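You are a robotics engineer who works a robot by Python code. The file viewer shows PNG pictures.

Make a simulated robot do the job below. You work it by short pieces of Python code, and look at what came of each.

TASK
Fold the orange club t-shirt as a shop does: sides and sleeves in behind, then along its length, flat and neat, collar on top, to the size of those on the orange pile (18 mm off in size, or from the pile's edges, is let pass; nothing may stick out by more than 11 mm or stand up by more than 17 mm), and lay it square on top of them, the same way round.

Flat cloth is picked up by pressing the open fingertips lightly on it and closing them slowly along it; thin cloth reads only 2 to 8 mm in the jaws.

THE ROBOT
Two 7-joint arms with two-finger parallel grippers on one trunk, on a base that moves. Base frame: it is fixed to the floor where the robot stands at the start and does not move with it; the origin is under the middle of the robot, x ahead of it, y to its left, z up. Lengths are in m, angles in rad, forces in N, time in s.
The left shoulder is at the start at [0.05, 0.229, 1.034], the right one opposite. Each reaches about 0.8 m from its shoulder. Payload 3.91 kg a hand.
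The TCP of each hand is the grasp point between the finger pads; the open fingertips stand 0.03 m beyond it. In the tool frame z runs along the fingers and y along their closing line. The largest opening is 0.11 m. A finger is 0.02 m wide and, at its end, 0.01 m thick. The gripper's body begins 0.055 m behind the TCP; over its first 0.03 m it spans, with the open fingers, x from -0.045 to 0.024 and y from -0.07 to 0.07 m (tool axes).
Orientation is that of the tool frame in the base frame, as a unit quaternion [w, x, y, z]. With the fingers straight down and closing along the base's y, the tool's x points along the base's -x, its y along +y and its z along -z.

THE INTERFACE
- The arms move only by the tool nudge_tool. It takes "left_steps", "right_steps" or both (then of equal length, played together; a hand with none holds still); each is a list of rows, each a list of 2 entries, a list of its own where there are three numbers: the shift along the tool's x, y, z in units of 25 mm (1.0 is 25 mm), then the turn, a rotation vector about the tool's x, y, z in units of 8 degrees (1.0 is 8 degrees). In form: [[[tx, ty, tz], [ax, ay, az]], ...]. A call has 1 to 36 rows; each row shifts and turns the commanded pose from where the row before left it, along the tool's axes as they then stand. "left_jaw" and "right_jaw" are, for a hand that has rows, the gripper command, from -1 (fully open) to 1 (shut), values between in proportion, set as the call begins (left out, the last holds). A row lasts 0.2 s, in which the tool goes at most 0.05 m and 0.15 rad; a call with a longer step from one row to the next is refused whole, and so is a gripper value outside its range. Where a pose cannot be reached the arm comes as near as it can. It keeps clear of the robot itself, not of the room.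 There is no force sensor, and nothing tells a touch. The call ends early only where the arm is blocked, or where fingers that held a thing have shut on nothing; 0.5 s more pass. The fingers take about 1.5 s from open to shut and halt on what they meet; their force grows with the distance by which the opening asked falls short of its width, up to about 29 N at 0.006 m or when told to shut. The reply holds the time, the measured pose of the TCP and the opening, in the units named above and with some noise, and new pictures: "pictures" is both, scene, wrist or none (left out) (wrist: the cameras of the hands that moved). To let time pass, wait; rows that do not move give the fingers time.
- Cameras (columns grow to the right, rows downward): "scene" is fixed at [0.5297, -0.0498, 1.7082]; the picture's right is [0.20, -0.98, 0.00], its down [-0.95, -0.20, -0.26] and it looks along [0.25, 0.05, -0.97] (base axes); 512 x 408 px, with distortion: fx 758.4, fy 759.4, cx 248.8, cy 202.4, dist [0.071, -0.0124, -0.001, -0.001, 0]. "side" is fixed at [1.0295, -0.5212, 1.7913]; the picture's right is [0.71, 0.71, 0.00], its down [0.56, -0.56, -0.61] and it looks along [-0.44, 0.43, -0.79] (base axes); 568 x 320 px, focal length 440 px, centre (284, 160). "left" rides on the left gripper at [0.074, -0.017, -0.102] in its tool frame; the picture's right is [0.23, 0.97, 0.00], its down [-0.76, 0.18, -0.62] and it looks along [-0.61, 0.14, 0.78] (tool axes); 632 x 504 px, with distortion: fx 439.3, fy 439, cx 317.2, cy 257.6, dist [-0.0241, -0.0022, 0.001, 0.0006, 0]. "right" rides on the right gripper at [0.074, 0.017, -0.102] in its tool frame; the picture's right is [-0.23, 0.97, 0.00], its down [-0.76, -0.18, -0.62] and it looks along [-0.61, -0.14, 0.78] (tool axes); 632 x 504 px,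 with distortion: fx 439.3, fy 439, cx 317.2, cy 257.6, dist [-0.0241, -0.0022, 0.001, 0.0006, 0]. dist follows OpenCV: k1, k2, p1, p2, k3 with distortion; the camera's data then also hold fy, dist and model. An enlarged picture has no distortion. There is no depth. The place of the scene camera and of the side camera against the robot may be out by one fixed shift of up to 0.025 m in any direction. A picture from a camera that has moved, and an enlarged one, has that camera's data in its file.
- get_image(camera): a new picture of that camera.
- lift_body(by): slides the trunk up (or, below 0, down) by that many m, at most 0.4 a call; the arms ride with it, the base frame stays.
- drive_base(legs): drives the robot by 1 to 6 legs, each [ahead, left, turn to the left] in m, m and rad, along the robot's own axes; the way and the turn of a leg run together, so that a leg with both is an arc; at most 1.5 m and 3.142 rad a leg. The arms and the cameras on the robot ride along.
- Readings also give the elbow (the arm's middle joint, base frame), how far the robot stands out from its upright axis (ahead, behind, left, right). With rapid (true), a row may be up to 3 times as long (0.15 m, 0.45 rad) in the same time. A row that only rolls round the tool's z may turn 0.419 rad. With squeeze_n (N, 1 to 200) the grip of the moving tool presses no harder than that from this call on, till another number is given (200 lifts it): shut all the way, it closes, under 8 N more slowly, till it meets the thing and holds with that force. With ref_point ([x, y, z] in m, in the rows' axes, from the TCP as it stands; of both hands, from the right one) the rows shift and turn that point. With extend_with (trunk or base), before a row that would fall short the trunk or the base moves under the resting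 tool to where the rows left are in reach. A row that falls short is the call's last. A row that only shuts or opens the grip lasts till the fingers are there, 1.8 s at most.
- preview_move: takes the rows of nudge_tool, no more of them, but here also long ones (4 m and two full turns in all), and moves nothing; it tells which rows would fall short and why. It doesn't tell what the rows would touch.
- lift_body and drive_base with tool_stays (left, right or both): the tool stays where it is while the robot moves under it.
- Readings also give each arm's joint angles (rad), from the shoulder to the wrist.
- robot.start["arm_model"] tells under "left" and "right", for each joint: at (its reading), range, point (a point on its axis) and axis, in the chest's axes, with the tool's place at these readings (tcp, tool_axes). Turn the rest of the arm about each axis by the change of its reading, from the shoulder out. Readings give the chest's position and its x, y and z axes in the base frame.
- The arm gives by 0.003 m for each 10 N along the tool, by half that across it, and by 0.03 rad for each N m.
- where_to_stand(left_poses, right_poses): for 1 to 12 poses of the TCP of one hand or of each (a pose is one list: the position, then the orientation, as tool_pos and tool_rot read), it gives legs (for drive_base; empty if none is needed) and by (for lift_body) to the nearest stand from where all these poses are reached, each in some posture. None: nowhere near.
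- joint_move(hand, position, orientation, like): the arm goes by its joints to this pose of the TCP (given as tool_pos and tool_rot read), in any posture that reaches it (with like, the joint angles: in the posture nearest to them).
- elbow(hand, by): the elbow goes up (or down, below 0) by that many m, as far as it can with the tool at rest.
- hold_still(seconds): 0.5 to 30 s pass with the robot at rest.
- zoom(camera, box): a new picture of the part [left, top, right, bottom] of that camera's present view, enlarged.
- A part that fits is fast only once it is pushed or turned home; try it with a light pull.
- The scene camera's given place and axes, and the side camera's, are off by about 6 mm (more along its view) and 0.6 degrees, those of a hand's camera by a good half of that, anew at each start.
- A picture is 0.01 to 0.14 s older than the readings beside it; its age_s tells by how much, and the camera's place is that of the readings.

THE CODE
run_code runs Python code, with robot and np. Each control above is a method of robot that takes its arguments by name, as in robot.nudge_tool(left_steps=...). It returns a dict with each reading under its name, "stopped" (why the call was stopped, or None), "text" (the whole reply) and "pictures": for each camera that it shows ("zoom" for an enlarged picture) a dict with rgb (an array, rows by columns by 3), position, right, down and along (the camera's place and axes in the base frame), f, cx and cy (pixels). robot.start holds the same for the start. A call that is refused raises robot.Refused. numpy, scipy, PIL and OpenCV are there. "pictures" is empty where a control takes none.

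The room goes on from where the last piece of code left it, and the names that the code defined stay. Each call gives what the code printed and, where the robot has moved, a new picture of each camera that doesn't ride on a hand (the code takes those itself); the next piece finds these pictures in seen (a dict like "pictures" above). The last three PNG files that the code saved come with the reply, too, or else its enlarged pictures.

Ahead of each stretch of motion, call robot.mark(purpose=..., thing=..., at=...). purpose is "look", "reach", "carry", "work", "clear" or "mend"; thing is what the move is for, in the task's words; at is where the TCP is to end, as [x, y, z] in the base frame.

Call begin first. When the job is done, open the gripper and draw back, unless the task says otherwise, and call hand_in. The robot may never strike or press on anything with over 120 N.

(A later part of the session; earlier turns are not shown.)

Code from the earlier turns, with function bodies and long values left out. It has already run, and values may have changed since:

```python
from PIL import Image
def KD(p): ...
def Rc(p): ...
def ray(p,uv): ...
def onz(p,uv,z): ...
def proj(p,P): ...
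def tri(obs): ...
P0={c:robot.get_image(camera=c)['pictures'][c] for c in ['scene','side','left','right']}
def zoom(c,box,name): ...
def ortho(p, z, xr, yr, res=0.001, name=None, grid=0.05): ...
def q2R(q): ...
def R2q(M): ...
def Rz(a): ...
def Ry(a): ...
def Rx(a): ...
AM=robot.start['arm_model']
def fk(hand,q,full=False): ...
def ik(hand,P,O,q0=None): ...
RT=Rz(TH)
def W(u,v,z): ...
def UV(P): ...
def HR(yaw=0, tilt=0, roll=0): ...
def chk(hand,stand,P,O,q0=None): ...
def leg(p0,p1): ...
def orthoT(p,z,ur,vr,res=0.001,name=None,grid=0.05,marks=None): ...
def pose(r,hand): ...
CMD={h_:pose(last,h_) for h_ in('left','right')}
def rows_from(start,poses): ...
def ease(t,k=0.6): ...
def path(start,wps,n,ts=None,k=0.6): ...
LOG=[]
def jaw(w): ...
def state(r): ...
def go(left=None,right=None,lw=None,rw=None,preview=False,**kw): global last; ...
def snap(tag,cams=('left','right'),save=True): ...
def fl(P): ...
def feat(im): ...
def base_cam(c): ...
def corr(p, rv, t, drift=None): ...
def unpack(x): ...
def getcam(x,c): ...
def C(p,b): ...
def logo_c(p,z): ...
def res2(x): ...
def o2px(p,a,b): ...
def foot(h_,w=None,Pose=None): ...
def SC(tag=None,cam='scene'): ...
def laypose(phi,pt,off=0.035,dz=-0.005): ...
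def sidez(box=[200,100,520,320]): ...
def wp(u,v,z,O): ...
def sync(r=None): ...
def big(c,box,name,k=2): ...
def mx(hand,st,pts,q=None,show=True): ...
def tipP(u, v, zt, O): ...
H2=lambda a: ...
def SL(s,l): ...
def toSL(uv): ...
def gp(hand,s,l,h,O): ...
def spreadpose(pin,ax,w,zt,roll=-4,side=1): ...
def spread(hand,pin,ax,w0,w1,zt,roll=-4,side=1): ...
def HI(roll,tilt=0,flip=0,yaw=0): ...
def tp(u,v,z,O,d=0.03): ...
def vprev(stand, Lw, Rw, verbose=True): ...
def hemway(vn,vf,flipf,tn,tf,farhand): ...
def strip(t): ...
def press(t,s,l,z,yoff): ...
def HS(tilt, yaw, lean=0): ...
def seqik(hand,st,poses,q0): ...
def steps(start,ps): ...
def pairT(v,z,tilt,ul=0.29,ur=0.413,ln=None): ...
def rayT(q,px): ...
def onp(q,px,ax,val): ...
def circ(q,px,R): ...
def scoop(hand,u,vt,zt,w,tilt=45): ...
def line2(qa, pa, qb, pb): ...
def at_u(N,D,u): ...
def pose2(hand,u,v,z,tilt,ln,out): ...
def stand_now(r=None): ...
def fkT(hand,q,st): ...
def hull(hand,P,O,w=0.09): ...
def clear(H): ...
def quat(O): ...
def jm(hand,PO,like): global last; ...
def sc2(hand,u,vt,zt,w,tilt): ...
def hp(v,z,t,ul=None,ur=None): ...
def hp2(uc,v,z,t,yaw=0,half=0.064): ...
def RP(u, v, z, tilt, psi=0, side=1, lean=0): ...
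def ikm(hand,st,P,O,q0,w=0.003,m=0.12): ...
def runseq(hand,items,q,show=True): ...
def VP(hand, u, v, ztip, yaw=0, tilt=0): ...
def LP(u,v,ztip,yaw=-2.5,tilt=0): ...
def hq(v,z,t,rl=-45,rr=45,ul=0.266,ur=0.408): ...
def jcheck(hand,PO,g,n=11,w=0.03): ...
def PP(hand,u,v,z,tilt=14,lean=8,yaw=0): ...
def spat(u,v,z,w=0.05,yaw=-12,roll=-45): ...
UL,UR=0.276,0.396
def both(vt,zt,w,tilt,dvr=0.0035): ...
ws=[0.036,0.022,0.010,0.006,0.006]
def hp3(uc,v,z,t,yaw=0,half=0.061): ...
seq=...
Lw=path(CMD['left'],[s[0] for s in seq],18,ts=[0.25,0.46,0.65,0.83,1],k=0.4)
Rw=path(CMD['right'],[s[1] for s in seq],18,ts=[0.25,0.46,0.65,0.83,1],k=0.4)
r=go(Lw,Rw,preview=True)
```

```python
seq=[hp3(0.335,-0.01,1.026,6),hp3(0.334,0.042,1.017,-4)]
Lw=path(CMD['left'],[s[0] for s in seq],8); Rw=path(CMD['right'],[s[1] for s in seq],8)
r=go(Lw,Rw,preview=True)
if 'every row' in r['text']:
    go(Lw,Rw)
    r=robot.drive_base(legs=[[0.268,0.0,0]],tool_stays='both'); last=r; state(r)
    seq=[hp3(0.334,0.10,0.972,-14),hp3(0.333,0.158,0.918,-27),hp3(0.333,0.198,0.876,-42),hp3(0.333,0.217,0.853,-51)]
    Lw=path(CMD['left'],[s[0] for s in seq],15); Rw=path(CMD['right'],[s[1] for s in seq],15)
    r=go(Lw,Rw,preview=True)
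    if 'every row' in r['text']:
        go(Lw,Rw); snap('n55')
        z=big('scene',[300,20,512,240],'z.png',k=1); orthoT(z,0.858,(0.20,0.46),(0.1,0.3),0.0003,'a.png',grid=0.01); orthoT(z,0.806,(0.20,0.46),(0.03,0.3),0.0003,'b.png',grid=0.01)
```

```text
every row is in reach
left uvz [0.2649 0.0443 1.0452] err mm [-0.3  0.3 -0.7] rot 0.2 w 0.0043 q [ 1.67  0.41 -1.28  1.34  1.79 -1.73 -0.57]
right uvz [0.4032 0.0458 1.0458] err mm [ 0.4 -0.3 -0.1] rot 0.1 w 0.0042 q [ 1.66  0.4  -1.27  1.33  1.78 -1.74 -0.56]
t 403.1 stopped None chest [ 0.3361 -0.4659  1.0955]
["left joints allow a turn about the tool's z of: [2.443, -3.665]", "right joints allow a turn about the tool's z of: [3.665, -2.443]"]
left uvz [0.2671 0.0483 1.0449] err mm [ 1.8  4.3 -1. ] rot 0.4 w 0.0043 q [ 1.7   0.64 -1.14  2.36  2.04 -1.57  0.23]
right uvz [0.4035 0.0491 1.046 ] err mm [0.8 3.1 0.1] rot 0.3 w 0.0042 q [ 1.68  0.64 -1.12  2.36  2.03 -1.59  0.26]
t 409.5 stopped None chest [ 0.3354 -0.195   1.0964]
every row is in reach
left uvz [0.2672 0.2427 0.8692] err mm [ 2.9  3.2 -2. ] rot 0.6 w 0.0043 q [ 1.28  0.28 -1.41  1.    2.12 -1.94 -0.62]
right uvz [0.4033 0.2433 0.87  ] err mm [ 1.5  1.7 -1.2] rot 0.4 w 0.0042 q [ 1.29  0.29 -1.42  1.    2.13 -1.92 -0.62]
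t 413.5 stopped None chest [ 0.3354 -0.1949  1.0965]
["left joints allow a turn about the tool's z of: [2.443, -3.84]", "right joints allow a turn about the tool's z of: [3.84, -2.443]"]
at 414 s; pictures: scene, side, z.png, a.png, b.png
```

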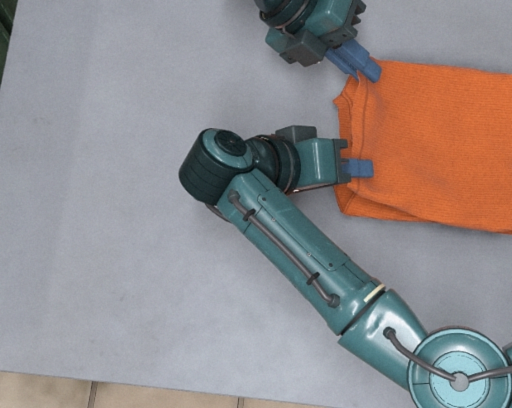

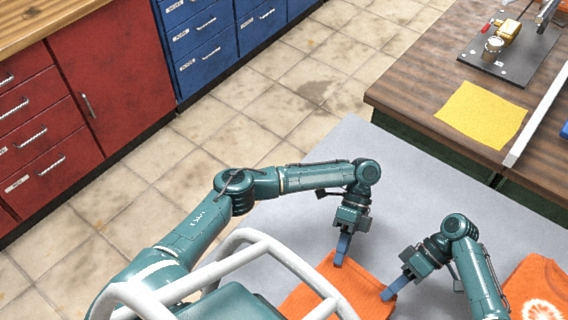

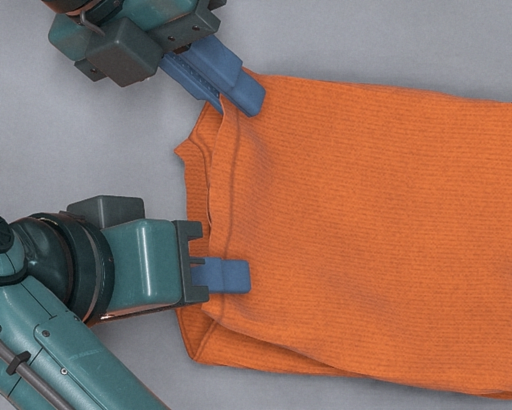

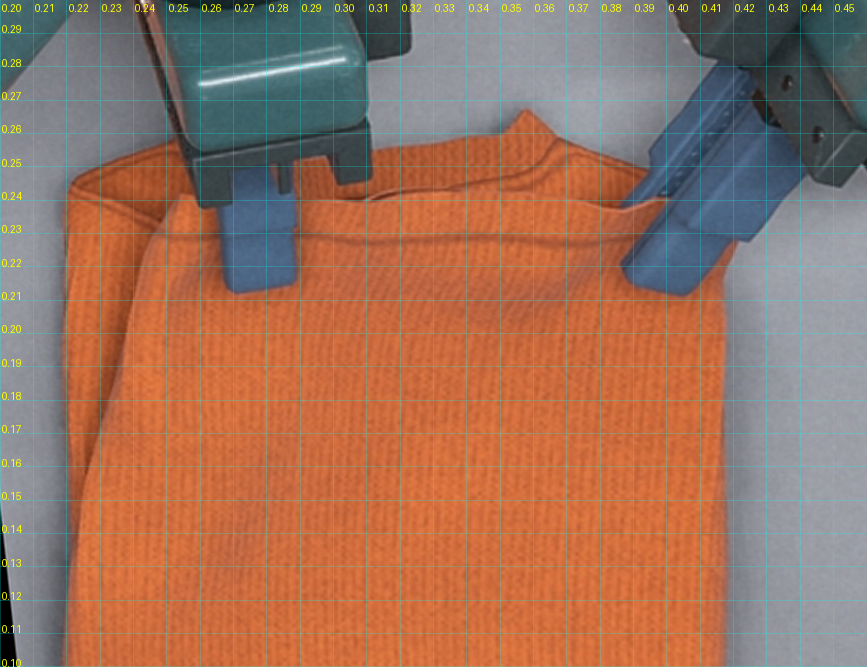

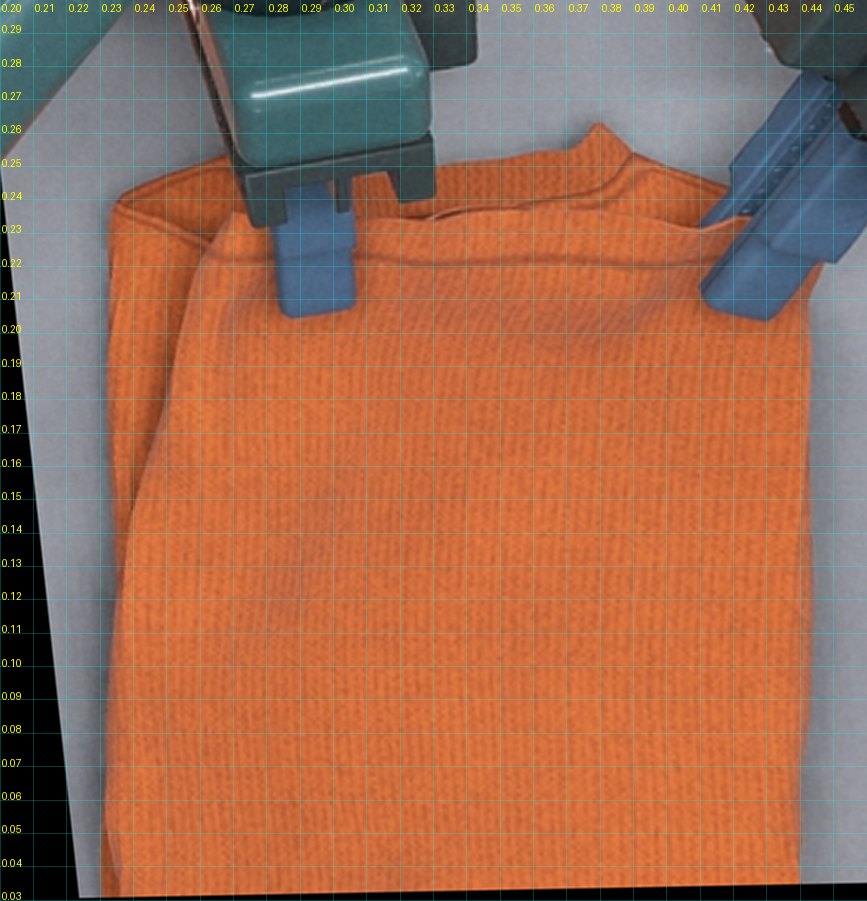

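```python
e1=hp3(0.329,0.2225,0.839,-55)
Lw=path(CMD['left'],[e1[0]],3); Rw=path(CMD['right'],[e1[1]],3)
e2=hp3(0.329,0.224,0.842,-55); e3=hp3(0.329,0.260,0.845,-52)
Lw2=[e2[0],e2[0]]+path(e2[0],[e3[0]],5); Rw2=[e2[1],e2[1]]+path(e2[1],[e3[1]],5)
r=go(Lw+Lw2,Rw+Rw2,preview=True)
if 'every row' in r['text']:
    go(Lw,Rw)
    robot.mark(purpose='clear',thing='hem of the orange club t-shirt',at=[float(x) for x in e3[0][0]])
    go(Lw2,Rw2,lw=0.02,rw=0.02)
    snap('n56'); z=big('scene',[300,20,512,240],'z.png',k=1); orthoT(z,0.82,(0.20,0.46),(0.03,0.3),0.0003,'b.png',grid=0.01)
```

```text
every row is in reach
left uvz [0.2636 0.2497 0.8538] err mm [ 3.4  3.5 -1.8] rot 0.7 w 0.0043 q [ 1.28  0.22 -1.47  0.84  2.15 -1.98 -0.7 ]
right uvz [0.3993 0.2502 0.8547] err mm [ 1.5  2.  -0.9] rot 0.3 w 0.0042 q [ 1.27  0.21 -1.44  0.84  2.13 -1.98 -0.67]
t 414.7 stopped None chest [ 0.3355 -0.1948  1.0954]
["left joints allow a turn about the tool's z of: [2.269, -4.014]", "right joints allow a turn about the tool's z of: [3.84, -2.269]"]
left uvz [0.2629 0.286  0.8607] err mm [ 2.7  3.1 -2.1] rot 0.7 w 0.0203 q [ 1.4   0.07 -1.73  0.52  2.31 -2.01 -0.92]
right uvz [0.3988 0.2862 0.8615] err mm [ 1.   1.3 -1.3] rot 0.4 w 0.0202 q [ 1.4   0.06 -1.7   0.52  2.29 -2.   -0.89]
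t 417.6 stopped None chest [ 0.3353 -0.1948  1.0954]
["left joints allow a turn about the tool's z of: [2.094, -4.014]", "right joints allow a turn about the tool's z of: [4.014, -2.094]"]
at 418 s; pictures: scene, side, right.png, z.png, b.png
```

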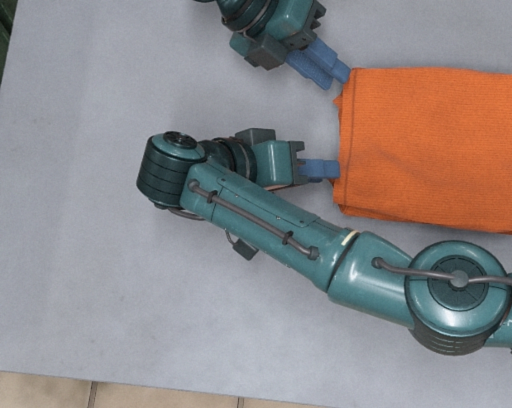

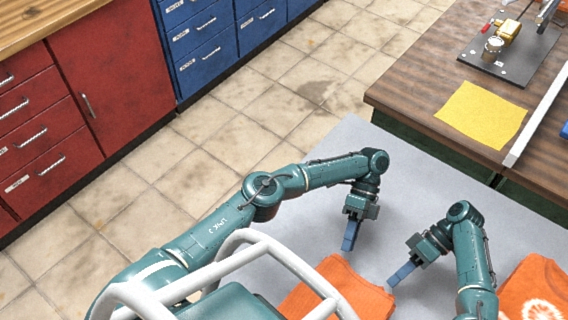

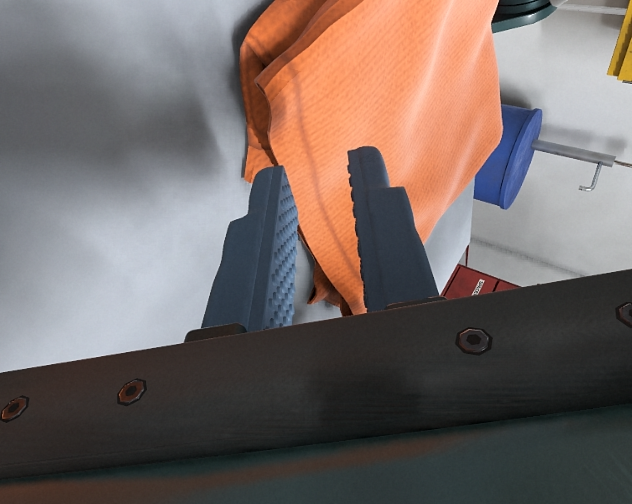

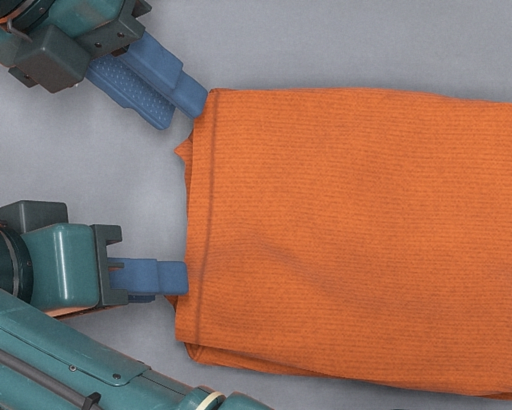

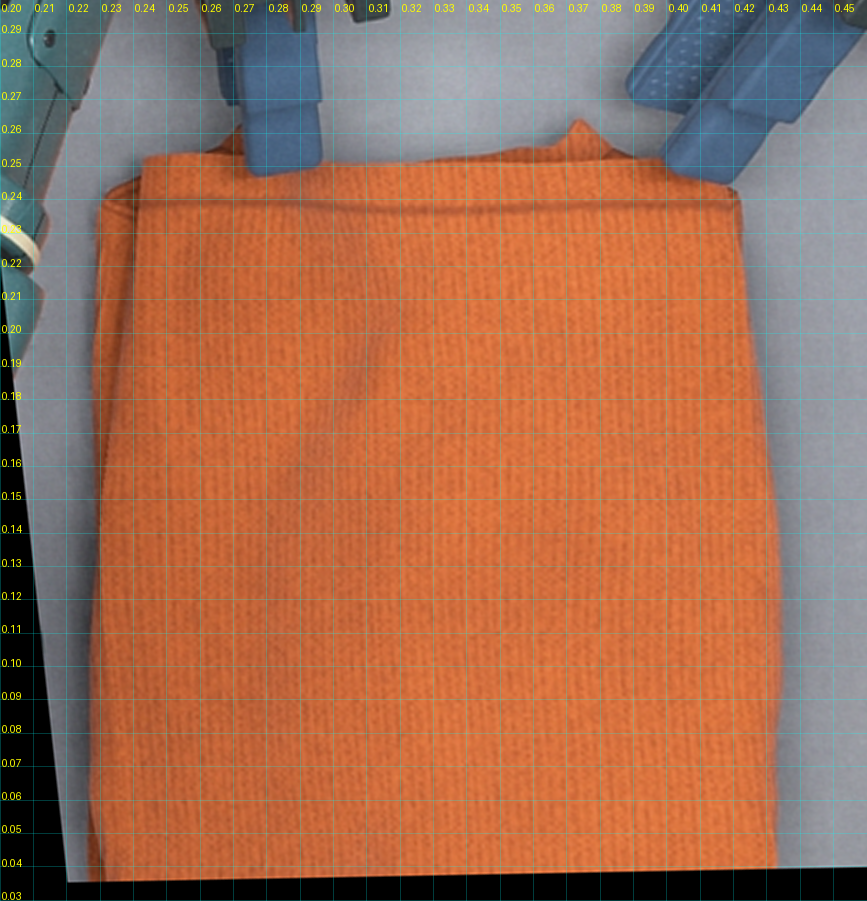

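```python
sync()
state(last)
q=SC('n0','scene'); orthoT(q,0.815,(0.05,0.62),(-0.08,0.40),0.0006,'o_scene.png')
q=SC('n0','side'); orthoT(q,0.815,(0.05,0.86),(-0.08,0.60),0.0009,'o_side.png')
Image.fromarray(P0['scenen0']['rgb']).resize((1024,816)).save('sc.png')
```

```text
left uvz [0.2629 0.286  0.8607] err mm [0. 0. 0.] rot 0.0 w 0.0203 q [ 1.4   0.07 -1.73  0.52  2.31 -2.01 -0.92]
right uvz [0.3988 0.2862 0.8615] err mm [0. 0. 0.] rot 0.0 w 0.0202 q [ 1.4   0.06 -1.7   0.52  2.29 -2.   -0.89]
t 417.6 stopped None chest [ 0.3353 -0.1948  1.0954]
at 418 s; pictures: o_scene.png, o_side.png, sc.png
```

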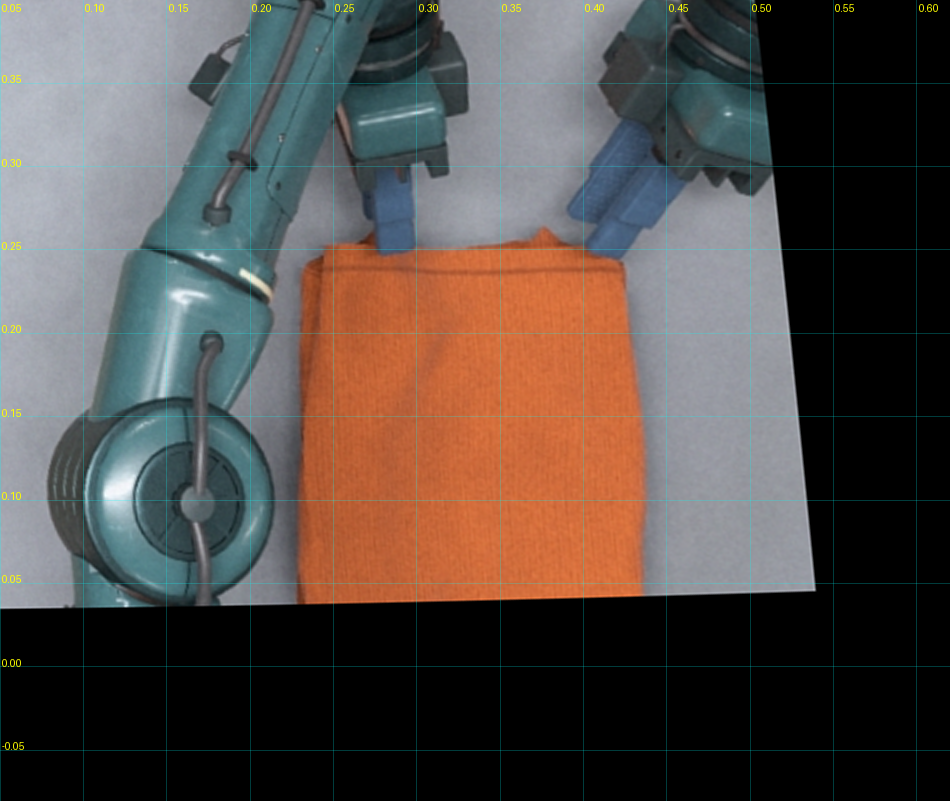

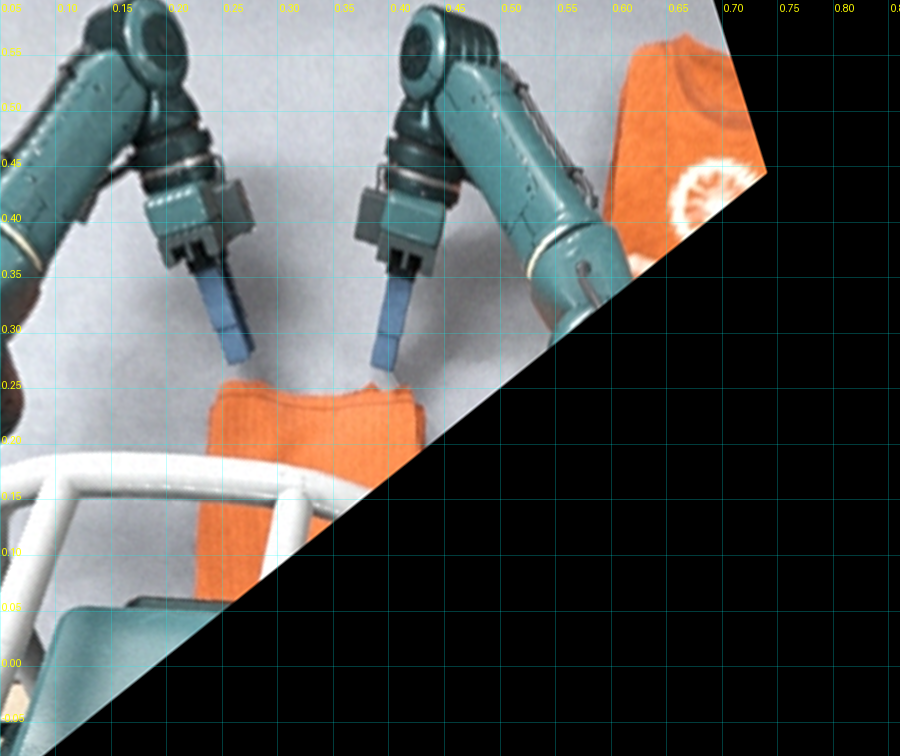

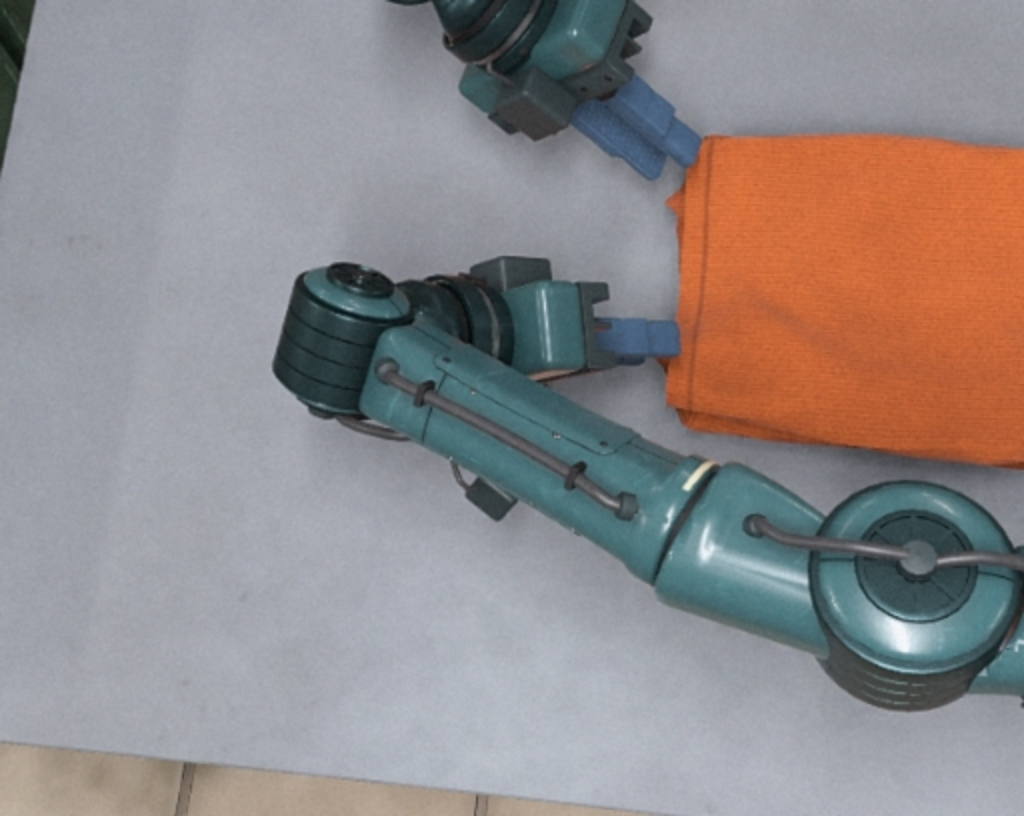

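```python
def tipinfo(r,h):
    p,o=pose(r,h); t=UV(p+o[:,2]*0.03); y=o[:,1]@RT; z=o[:,2]@RT
    return f"{t.round(3)} yaw{np.degrees(np.arctan2(y[1],y[0])):.0f} zt{np.degrees(np.arccos(-z[2])):.0f} w{r[h+'_width']:.3f}"
for i,r in enumerate(LOG):
    if r['time']>190: print(i,r['time'],'L',tipinfo(r,'left'),'| R',tipinfo(r,'right'),UV(r['chest position']).round(2))
print(AM['left']['range'],AM['right']['range'])
```

```text
77 196.4 L [ 0.296 -0.034  0.798] yaw-90 zt111 w0.060 | R [ 0.422 -0.031  0.798] yaw89 zt111 w0.060 [ 0.35 -0.47  1.1 ]
78 198.5 L [ 0.296 -0.015  0.83 ] yaw-91 zt94 w0.060 | R [ 0.422 -0.013  0.831] yaw86 zt95 w0.060 [ 0.35 -0.47  1.1 ]
79 199.7 L [ 0.296 -0.023  0.834] yaw-89 zt97 w0.060 | R [ 0.422 -0.022  0.833] yaw90 zt97 w0.060 [ 0.35 -0.47  1.1 ]
80 201.0 L [ 0.296 -0.008  0.838] yaw87 zt84 w0.061 | R [ 0.422 -0.006  0.84 ] yaw-85 zt85 w0.061 [ 0.35 -0.47  1.1 ]
81 202.3 L [ 0.296 -0.013  0.812] yaw89 zt88 w0.004 | R [ 0.422 -0.009  0.813] yaw-88 zt88 w0.004 [ 0.35 -0.47  1.1 ]
82 206.2 L [ 0.295 -0.026  1.015] yaw90 zt21 w0.004 | R [ 0.423 -0.024  1.015] yaw-90 zt20 w0.004 [ 0.35 -0.47  1.09]
83 208.2 L [ 0.287 -0.069  1.032] yaw90 zt20 w0.004 | R [ 0.415 -0.068  1.032] yaw-90 zt20 w0.004 [ 0.35 -0.47  1.09]
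84 210.8 L [0.282 0.04  1.026] yaw90 zt15 w0.004 | R [0.41  0.041 1.026] yaw-90 zt15 w0.004 [ 0.35 -0.47  1.1 ]
85 231.4 L [0.287 0.228 0.853] yaw87 zt53 w0.004 | R [0.415 0.223 0.853] yaw-93 zt52 w0.004 [ 0.35 -0.2   1.1 ]
86 234.7 L [0.286 0.233 0.837] yaw87 zt56 w0.004 | R [0.413 0.227 0.837] yaw-94 zt56 w0.004 [ 0.35 -0.2   1.1 ]
87 237.7 L [0.285 0.264 0.843] yaw87 zt54 w0.020 | R [0.413 0.258 0.843] yaw-94 zt53 w0.020 [ 0.35 -0.2   1.1 ]
88 240.1 L [0.272 0.195 0.864] yaw85 zt0 w0.055 | R [0.43  0.19  0.865] yaw-91 zt0 w0.055 [ 0.35 -0.2   1.1 ]
89 241.8 L [0.268 0.194 0.806] yaw84 zt0 w0.055 | R [0.431 0.19  0.809] yaw-89 zt0 w0.055 [ 0.35 -0.2   1.1 ]
90 245.9 L [0.256 0.071 0.858] yaw88 zt0 w0.055 | R [0.424 0.065 0.86 ] yaw-92 zt0 w0.055 [ 0.35 -0.2   1.1 ]
91 247.2 L [0.257 0.068 0.807] yaw88 zt0 w0.055 | R [0.421 0.064 0.811] yaw-92 zt0 w0.055 [ 0.35 -0.2   1.1 ]
92 251.0 L [0.331 0.318 0.89 ] yaw177 zt0 w0.055 | R [0.426 0.249 0.885] yaw-92 zt55 w0.055 [ 0.35 -0.2   1.1 ]
93 255.9 L [0.343 0.114 0.845] yaw177 zt0 w0.100 | R [ 0.338 -0.013  0.826] yaw90 zt90 w0.055 [ 0.28 -0.42  1.1 ]
94 257.2 L [0.343 0.115 0.807] yaw178 zt0 w0.100 | R [ 0.338 -0.013  0.826] yaw90 zt90 w0.055 [ 0.28 -0.42  1.1 ]
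95 259.4 L [0.342 0.051 0.807] yaw177 zt0 w0.100 | R [ 0.338 -0.013  0.826] yaw90 zt90 w0.055 [ 0.28 -0.42  1.1 ]
96 260.7 L [0.342 0.051 0.807] yaw177 zt0 w0.100 | R [ 0.338 -0.013  0.806] yaw135 zt90 w0.005 [ 0.28 -0.42  1.09]
97 265.8 L [0.14  0.079 0.99 ] yaw90 zt45 w0.100 | R [0.34  0.023 0.916] yaw-93 zt33 w0.005 [ 0.28 -0.42  1.1 ]
98 274.3 L [0.14  0.079 0.99 ] yaw90 zt45 w0.100 | R [0.342 0.095 1.066] yaw-92 zt8 w0.005 [ 0.28 -0.42  1.1 ]
99 278.8 L [0.14  0.079 0.99 ] yaw90 zt45 w0.100 | R [0.343 0.226 1.095] yaw-90 zt21 w0.005 [ 0.28 -0.42  1.1 ]
100 288.8 L [0.143 0.307 0.99 ] yaw90 zt45 w0.100 | R [0.346 0.334 0.945] yaw-90 zt28 w0.005 [ 0.28 -0.19  1.1 ]
101 291.9 L [0.143 0.307 0.99 ] yaw90 zt45 w0.100 | R [0.347 0.199 0.832] yaw-90 zt55 w0.005 [ 0.28 -0.19  1.1 ]
102 295.3 L [0.326 0.385 0.872] yaw158 zt14 w0.030 | R [0.346 0.199 0.832] yaw-90 zt55 w0.005 [ 0.28 -0.19  1.1 ]
103 297.0 L [0.318 0.384 0.811] yaw166 zt14 w0.033 | R [0.346 0.199 0.832] yaw-90 zt55 w0.005 [ 0.28 -0.19  1.1 ]
104 303.0 L [0.318 0.384 0.811] yaw166 zt14 w0.005 | R [0.346 0.199 0.832] yaw-90 zt55 w0.005 [ 0.28 -0.19  1.1 ]
105 306.8 L [0.322 0.382 0.891] yaw170 zt12 w0.005 | R [0.346 0.199 0.832] yaw-90 zt55 w0.005 [ 0.28 -0.19  1.1 ]
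106 310.0 L [0.264 0.39  0.829] yaw177 zt45 w0.005 | R [0.346 0.2   0.833] yaw-90 zt55 w0.005 [ 0.28 -0.19  1.1 ]
107 315.9 L [0.264 0.39  0.829] yaw177 zt45 w0.005 | R [0.413 0.386 0.85 ] yaw-179 zt9 w0.036 [ 0.28 -0.19  1.1 ]
108 317.4 L [0.264 0.39  0.829] yaw177 zt45 w0.005 | R [0.408 0.391 0.806] yaw-180 zt8 w0.035 [ 0.28 -0.19  1.1 ]
109 319.3 L [0.264 0.389 0.829] yaw177 zt45 w0.005 | R [0.408 0.391 0.808] yaw-179 zt8 w0.004 [ 0.28 -0.19  1.1 ]
110 322.4 L [0.266 0.301 0.945] yaw139 zt69 w0.005 | R [0.408 0.299 0.946] yaw-139 zt69 w0.004 [ 0.28 -0.19  1.1 ]
111 324.2 L [0.266 0.251 0.991] yaw137 zt76 w0.005 | R [0.408 0.249 0.991] yaw-137 zt76 w0.004 [ 0.28 -0.19  1.1 ]
112 334.4 L [0.265 0.033 0.906] yaw132 zt93 w0.005 | R [0.406 0.033 0.906] yaw-132 zt93 w0.004 [ 0.33 -0.43  1.1 ]
113 336.7 L [ 0.265 -0.031  0.829] yaw135 zt107 w0.005 | R [ 0.406 -0.031  0.828] yaw-135 zt108 w0.004 [ 0.33 -0.43  1.1 ]
114 339.1 L [ 0.232 -0.058  0.817] yaw135 zt107 w0.030 | R [ 0.439 -0.056  0.815] yaw-135 zt107 w0.031 [ 0.33 -0.43  1.1 ]
115 343.1 L [ 0.194 -0.063  0.972] yaw133 zt99 w0.030 | R [ 0.483 -0.062  0.97 ] yaw-133 zt99 w0.031 [ 0.33 -0.43  1.1 ]
116 356.6 L [0.288 0.364 0.804] yaw90 zt16 w0.000 | R [0.394 0.347 0.808] yaw-90 zt16 w0.000 [ 0.34 -0.2   1.1 ]
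117 365.2 L [0.263 0.434 0.802] yaw102 zt16 w0.000 | R [0.42  0.445 0.809] yaw-85 zt16 w0.000 [ 0.34 -0.2   1.1 ]
118 370.4 L [0.21 0.1  0.91] yaw90 zt0 w0.000 | R [0.46  0.1   0.909] yaw-90 zt0 w0.000 [ 0.34 -0.2   1.1 ]
119 374.7 L [0.247 0.039 0.825] yaw168 zt45 w0.050 | R [0.46  0.1   0.909] yaw-90 zt0 w0.000 [ 0.34 -0.2   1.1 ]
120 377.5 L [0.322 0.02  0.848] yaw168 zt45 w0.050 | R [0.46  0.1   0.909] yaw-90 zt0 w0.000 [ 0.34 -0.2   1.1 ]
121 381.8 L [0.254 0.082 0.803] yaw90 zt0 w0.055 | R [0.413 0.082 0.806] yaw-90 zt0 w0.055 [ 0.34 -0.2   1.1 ]
122 383.1 L [0.254 0.061 0.804] yaw90 zt0 w0.055 | R [0.413 0.062 0.806] yaw-90 zt0 w0.055 [ 0.34 -0.2   1.1 ]
123 386.6 L [0.272 0.264 0.89 ] yaw89 zt67 w0.055 | R [0.416 0.265 0.889] yaw-90 zt67 w0.055 [ 0.34 -0.2   1.1 ]
124 392.3 L [ 0.276 -0.036  0.792] yaw-90 zt111 w0.055 | R [ 0.396 -0.035  0.793] yaw90 zt111 w0.055 [ 0.34 -0.47  1.1 ]
125 394.9 L [ 0.276 -0.016  0.83 ] yaw-91 zt95 w0.055 | R [ 0.395 -0.013  0.831] yaw91 zt95 w0.055 [ 0.34 -0.47  1.1 ]
126 396.2 L [ 0.276 -0.014  0.807] yaw169 zt90 w0.004 | R [ 0.396 -0.011  0.808] yaw-149 zt90 w0.004 [ 0.34 -0.47  1.1 ]
127 400.4 L [ 0.275 -0.064  1.028] yaw90 zt20 w0.004 | R [ 0.397 -0.062  1.028] yaw-90 zt20 w0.004 [ 0.34 -0.47  1.1 ]
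128 403.1 L [0.273 0.042 1.016] yaw90 zt15 w0.004 | R [0.395 0.044 1.017] yaw-90 zt15 w0.004 [ 0.34 -0.47  1.1 ]
129 413.5 L [0.275 0.22  0.851] yaw89 zt53 w0.004 | R [0.395 0.221 0.852] yaw-90 zt53 w0.004 [ 0.34 -0.19  1.1 ]
130 414.7 L [0.271 0.226 0.837] yaw89 zt56 w0.004 | R [0.391 0.227 0.838] yaw-90 zt56 w0.004 [ 0.34 -0.19  1.1 ]
131 417.6 L [0.27  0.263 0.843] yaw90 zt54 w0.020 | R [0.391 0.263 0.844] yaw-90 zt54 w0.020 [ 0.34 -0.19  1.1 ]
[[-1.15192, 2.96706], [-0.40143, 2.56563], [-2.56563, 2.56563], [0.03491, 2.51327], [-2.86234, 2.86234], [-2.00713, 2.00713], [-3.00197, 3.00197]] [[-1.15192, 2.96706], [-0.40143, 2.56563], [-2.56563, 2.56563], [0.03491, 2.51327], [-2.86234, 2.86234], [-2.00713, 2.00713], [-3.00197, 3.00197]]
at 418 s; pictures: none, as the robot has not moved
```

```python
print(last['text'])
def pr(th,uc,vc,zl,zr,r=0.078,ln=10):
    out=[]
    for hand,sg,z in (('left',-1,zl),('right',1,zr)):
        P,O=pose2(hand,uc+sg*r,vc,z,0,ln,True); c=W(uc,vc,z); R_=Rz(th)
        out.append((c+R_@(P-c),R_@O))
    return out
for bv in (-0.195,-0.26,-0.32):
  for s in (1,-1):
    off=np.array(last['chest position'])-W(0.3353,bv,1.0954)
    wps=[hp2(0.331,0.262+(bv+0.195),0.878,-34),pr(s*45,0.331,0.13,0.89,0.89,0.09),pr(s*90,0.331,0.118,0.86,0.86),pr(s*90,0.331,0.118,0.807,0.808)]
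    wps+=[pr(s*t,0.331,0.14,0.807,0.808) for t in (60,30,0,-30,-60,-90)]+[pr(-s*90,0.331,0.098,0.807,0.808)]
    print(s,end=' '); vprev((0.3353,bv,1.0954),[w[0] for w in wps],[w[1] for w in wps])
```

```text
time: 417.6
left_tool_pos: [0.799, -0.075, 0.8607]
left_tool_rot: [0.137, -0.101, 0.886, -0.432]
left_width: 0.0203
left_joint angles: [1.401, 0.068, -1.731, 0.52, 2.309, -2.014, -0.915]
left_elbow: [0.6548, -0.216, 1.04]
right_tool_pos: [0.9341, -0.0605, 0.8615]
right_tool_rot: [0.442, 0.892, -0.012, -0.096]
right_width: 0.0202
right_joint angles: [1.395, 0.061, -1.695, 0.522, 2.292, -2.004, -0.888]
right_elbow: [1.111, -0.168, 1.038]
left joints allow a turn about the tool's z of: [2.094, -4.014]
right joints allow a turn about the tool's z of: [4.014, -2.094]
trunk travel left (down, up): [-0.316, 0.187]
robot x, y, heading: [0.9225, -0.5437, 1.674]
stands out: [0.68, 0.3, 0.3, 0.3]
chest position: [0.9217, -0.5455, 1.0954]
chest axes: [[-0.1064, 0.9943, 0.0], [-0.9943, -0.1064, -0.0001], [-0.0001, 0.0, 1.0]]
1 (0.3353, -0.195, 1.0954) left hand would fall short: row 3, 4, 5 (row 3: the arm would meet the robot's body; short by 0.04 m and 0.401 rad; another posture of the arm reaches the last pose; with extend_with the robot looks for a place from which the rows are in reach)
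right hand would fall short: row 11 (row 11: the arm would meet the robot's body; short by 0.037 m and 0.0 rad; no clear posture reaches the last pose from here; it does with the base -0.071 m ahead and 0.071 to the left; it does with the tool turned by [-0.332, -0.401, -0.07] rad about the base axes; with extend_with the robot looks for a place from which the rows are in reach)
-1 (0.3353, -0.195, 1.0954) left hand would fall short: row 11 (row 11: the arm would meet the robot's body; short by 0.037 m and 0.0 rad; no clear posture reaches the last pose from here; it does with the base -0.071 m ahead and 0.071 to the left; it does with the tool turned by [-0.332, -0.401, -0.07] rad about the base axes; with extend_with the robot looks for a place from which the rows are in reach)
right hand would fall short: row 3, 4, 5 (row 3: the arm would meet the robot's body; short by 0.038 m and 0.384 rad; another posture of the arm reaches the last pose; with extend_with the robot looks for a place from which the rows are in reach)
1 (0.3353, -0.26, 1.0954) every row is in reach
-1 (0.3353, -0.26, 1.0954) every row is in reach
1 (0.3353, -0.32, 1.0954) every row is in reach
-1 (0.3353, -0.32, 1.0954) every row is in reach
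at 418 s; pictures: scene, side
```

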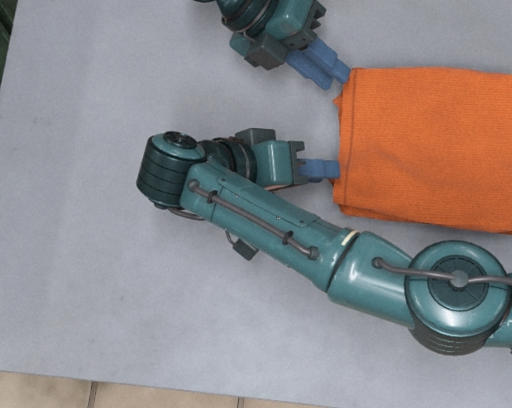

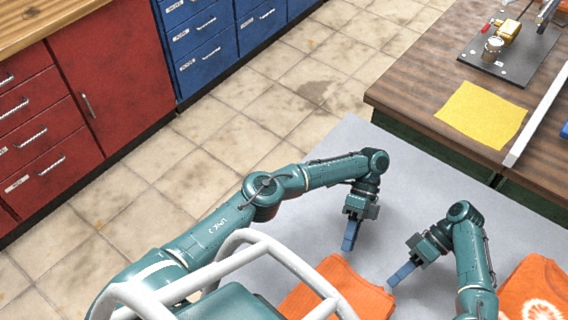

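```python
dv=0.095
wps=[hp2(0.331,0.266,0.882,-34),pr(35,0.331,0.235,0.895,0.895,0.088),pr(90,0.331,0.118+dv,0.868,0.868)]
N=17
Lp=path(CMD['left'],[w[0] for w in wps],N,[0.25,0.6,1.0]); Rp=path(CMD['right'],[w[1] for w in wps],N,[0.25,0.6,1.0])
print(steps(CMD['left'],Lp),steps(CMD['right'],Rp))
for i in range(0,N,1):
    w=min(0.105,0.02+0.08*(i+1)*0.2+0.01)
    print(i,hull('left',*Lp[i],w)[:,2].min().round(3),hull('right',*Rp[i],w)[:,2].min().round(3),end=' | ')
r=go(Lp,Rp,preview=True)
if 'every row' in r['text'] and max(steps(CMD['left'],Lp)[1],steps(CMD['right'],Rp)[1])<0.15:
    robot.mark(purpose='reach',thing='folded orange t-shirt, both ends, to turn it round',at=[float(x) for x in pr(90,0.331,0.118,0.807,0.808)[0][0]])
    go(Lp,Rp,lw=0.105,rw=0.105)
    r=robot.drive_base(legs=[[-dv,0,0]]); last=r; sync(); state(r)
    snap('r0')
```

```text
(np.float64(0.0298), 0.187) (np.float64(0.015), 0.196)
0 0.822 0.822 | 1 0.825 0.825 | 2 0.829 0.83 | 3 0.836 0.836 | 4 0.843 0.843 | 5 0.853 0.853 | 6 0.864 0.865 | 7 0.876 0.876 | 8 0.886 0.886 | 9 0.893 0.893 | 10 0.892 0.892 | 11 0.889 0.889 | 12 0.884 0.884 | 13 0.879 0.879 | 14 0.874 0.874 | 15 0.87 0.87 | 16 0.866 0.866 | every row is in reach
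at 418 s; pictures: scene, side
```

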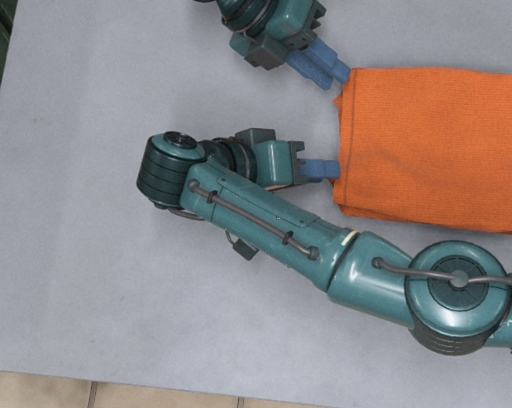

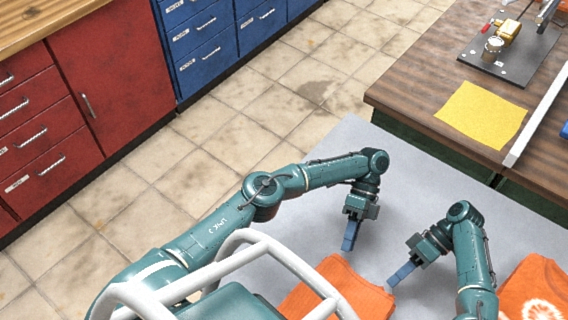

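```python
N=22
Lp=path(CMD['left'],[w[0] for w in wps],N,[0.2,0.58,1.0],k=0.4); Rp=path(CMD['right'],[w[1] for w in wps],N,[0.2,0.58,1.0],k=0.4)
print(steps(CMD['left'],Lp),steps(CMD['right'],Rp))
print(min(hull('left',*Lp[i],min(0.105,0.03+0.08*(i+1)*0.2))[:,2].min() for i in range(N)))
r=go(Lp,Rp,preview=True)
if 'every row' in r['text'] and max(steps(CMD['left'],Lp)[1],steps(CMD['right'],Rp)[1])<0.15:
    robot.mark(purpose='reach',thing='folded orange t-shirt, both ends, to turn it round',at=[float(x) for x in pr(90,0.331,0.118,0.807,0.808)[0][0]])
    go(Lp,Rp,lw=0.105,rw=0.105)
    r=robot.drive_base(legs=[[-dv,0,0]]); last=r; sync(); state(r)
    snap('r0')
```

```text
(np.float64(0.0196), 0.123) (np.float64(0.011), 0.127)
0.8235884607687296
every row is in reach
left uvz [0.3318 0.1292 0.8975] err mm [ 0.8 -0.6 -0. ] rot 0.5 w 0.1052 q [ 1.89  0.24 -1.87  2.14  1.54 -1.26  1.89]
right uvz [0.3313 0.2965 0.898 ] err mm [0.3 0.3 0.5] rot 0.3 w 0.1052 q [ 1.6   0.12 -1.65  1.18  1.78 -1.6  -2.09]
t 422.4 stopped None chest [ 0.3354 -0.1948  1.0955]
["left joints allow a turn about the tool's z of: [4.887, -1.047]", "right joints allow a turn about the tool's z of: [5.236, -0.873]"]
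left uvz [0.3313 0.0323 0.8977] err mm [0. 0. 0.] rot 0.0 w 0.1052 q [ 1.89  0.24 -1.87  2.14  1.54 -1.26  1.89]
right uvz [0.3309 0.1986 0.8981] err mm [0. 0. 0.] rot 0.0 w 0.1052 q [ 1.6   0.12 -1.65  1.18  1.78 -1.6  -2.08]
t 423.8 stopped None chest [ 0.3357 -0.2924  1.0955]
at 424 s; pictures: scene, side, left.png, right.png
```

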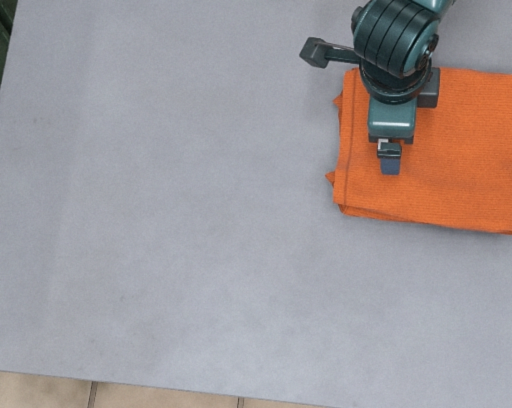

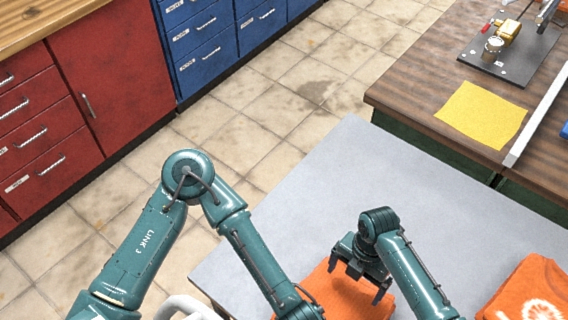

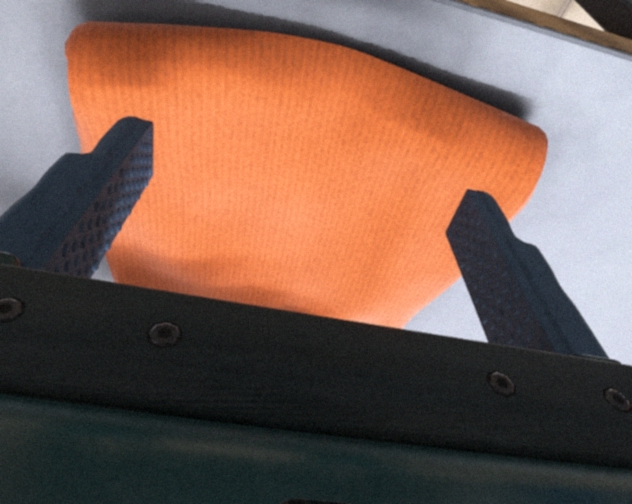

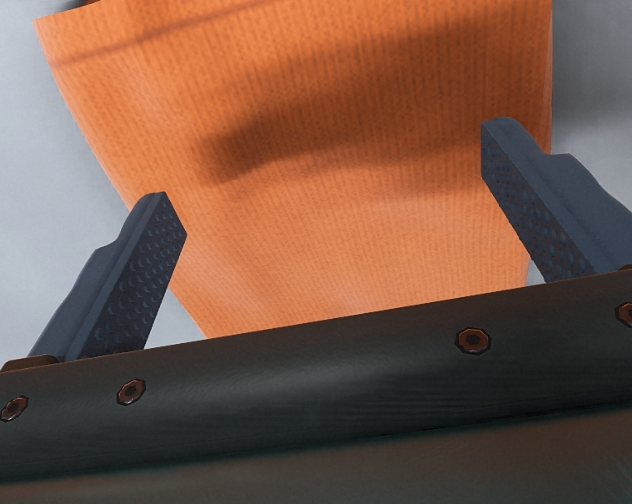

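```python
qL=C(P0['leftr0'],'left'); qR=C(P0['rightr0'],'right')
print(UV(qL['position']).round(3),UV(qR['position']).round(3))
orthoT(qL,0.815,(0.18,0.50),(-0.04,0.28),0.0005,'oL.png'); orthoT(qR,0.815,(0.18,0.50),(-0.04,0.28),0.0005,'oR.png')
q=SC('r0'); orthoT(q,0.815,(0.18,0.50),(-0.04,0.28),0.0005,'oS.png')
```

```text
[ 0.346 -0.057  0.988] [0.346 0.29  0.986]
at 424 s; pictures: oL.png, oR.png, oS.png
```

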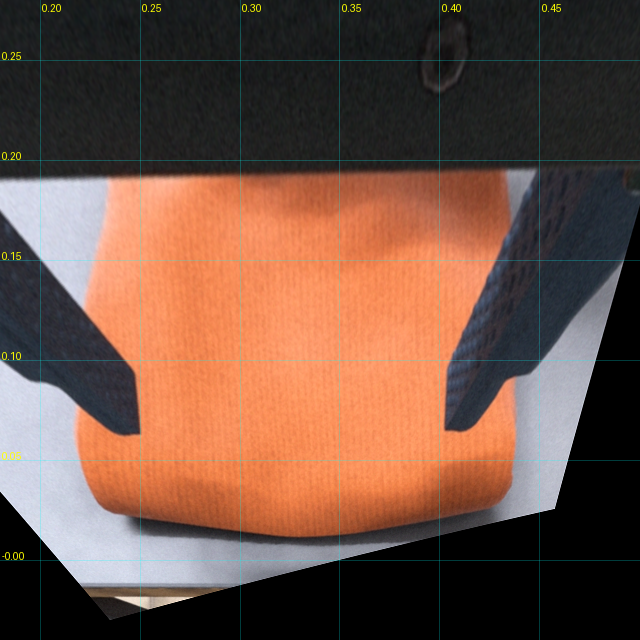

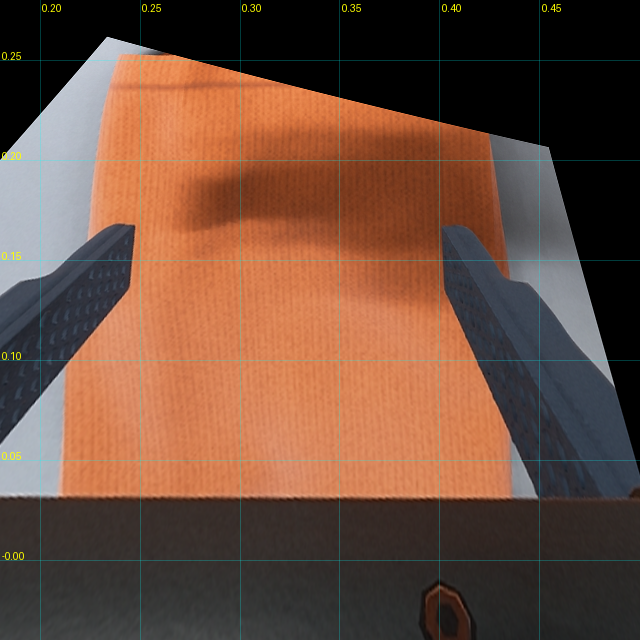

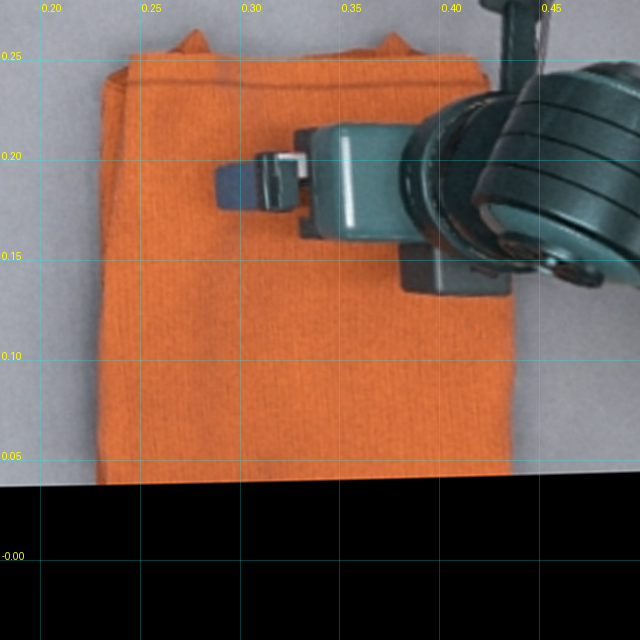

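```python
uc,vc=0.329,0.115
zl,zr=0.8065,0.808
a=pr(90,uc,vc,0.835,0.835); b=pr(90,uc,vc,zl,zr)
Lp=path(CMD['left'],[a[0],b[0]],7,[0.4,1.0]); Rp=path(CMD['right'],[a[1],b[1]],7,[0.4,1.0])
print(steps(CMD['left'],Lp))
robot.mark(purpose='work',thing='folded orange t-shirt: press its fold flat and turn it half round',at=[float(x) for x in b[0][0]])
r=go(Lp,Rp)
snap('r1')
```

```text
(np.float64(0.0128), 0.004)
left uvz [0.3296 0.0306 0.8375] err mm [ 0.6 -1.2  1.5] rot 0.5 w 0.105 q [ 1.77  0.2  -1.99  2.11  1.36 -1.21  1.95]
right uvz [0.3285 0.1978 0.8415] err mm [-0.5 -0.4  4. ] rot 0.2 w 0.105 q [ 1.49  0.11 -1.68  1.15  1.7  -1.52 -2.1 ]
t 425.5 stopped None chest [ 0.3355 -0.2935  1.0958]
["left joints allow a turn about the tool's z of: [4.887, -1.047]", "right joints allow a turn about the tool's z of: [5.236, -0.873]"]
at 426 s; pictures: scene, side, left.png, right.png
```

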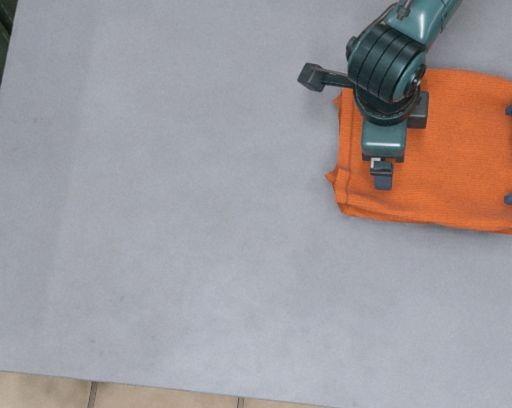

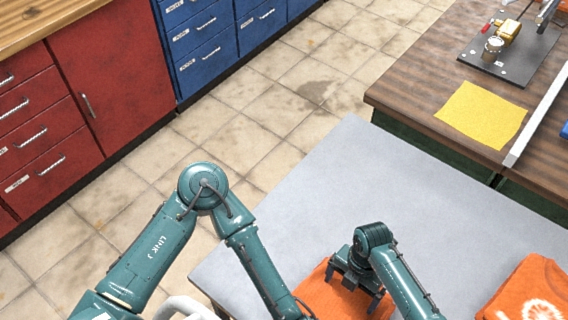

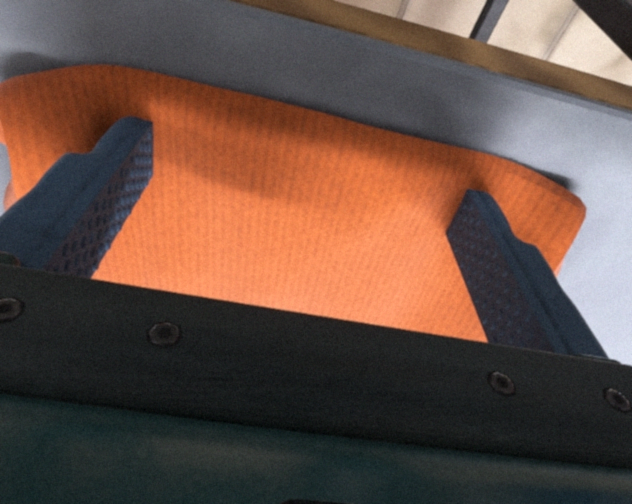

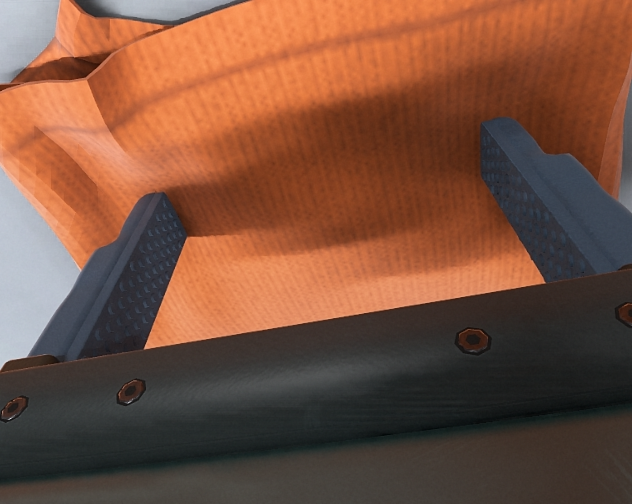

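```python
zl,zr=0.806,0.810
from scipy.interpolate import PchipInterpolator
vcf=PchipInterpolator([-90,-70,-55,-20,20,55,90],[0.103,0.135,0.153,0.160,0.160,0.150,0.115])
def turnseq(t0,t1,n,zl,zr,k=0.4):
    ts=t0+(t1-t0)*np.clip(ease(np.arange(1,n+1)/n,k),0,1)
    ps=[pr(t,0.329+0.004*(90-t)/180,float(vcf(t)),zl,zr) for t in ts]
    return [p[0] for p in ps],[p[1] for p in ps]
Lp,Rp=turnseq(90,30,11,zl,zr)
print(steps(CMD['left'],Lp),steps(CMD['right'],Rp))
r=go(Lp,Rp)
snap('r2')
q=SC('r2'); orthoT(q,0.815,(0.13,0.55),(-0.02,0.36),0.0006,'oS.png')
```

```text
(np.float64(0.0128), 0.117) (np.float64(0.0095), 0.117)
left uvz [0.2588 0.1159 0.8374] err mm [ 0.5 -1.4  1.9] rot 0.3 w 0.105 q [ 1.8   0.52 -2.08  1.97  1.54 -0.97  0.37]
right uvz [0.4005 0.2009 0.8423] err mm [-1.9  0.4  2.8] rot 0.5 w 0.1053 q [ 1.51  0.43 -1.69  1.45  1.69 -1.34 -1.1 ]
t 428.6 stopped None chest [ 0.3354 -0.2932  1.0955]
["left joints allow a turn about the tool's z of: [3.316, -2.618]", "right joints allow a turn about the tool's z of: [4.189, -1.92]"]
at 429 s; pictures: scene, side, left.png, right.png, oS.png
```

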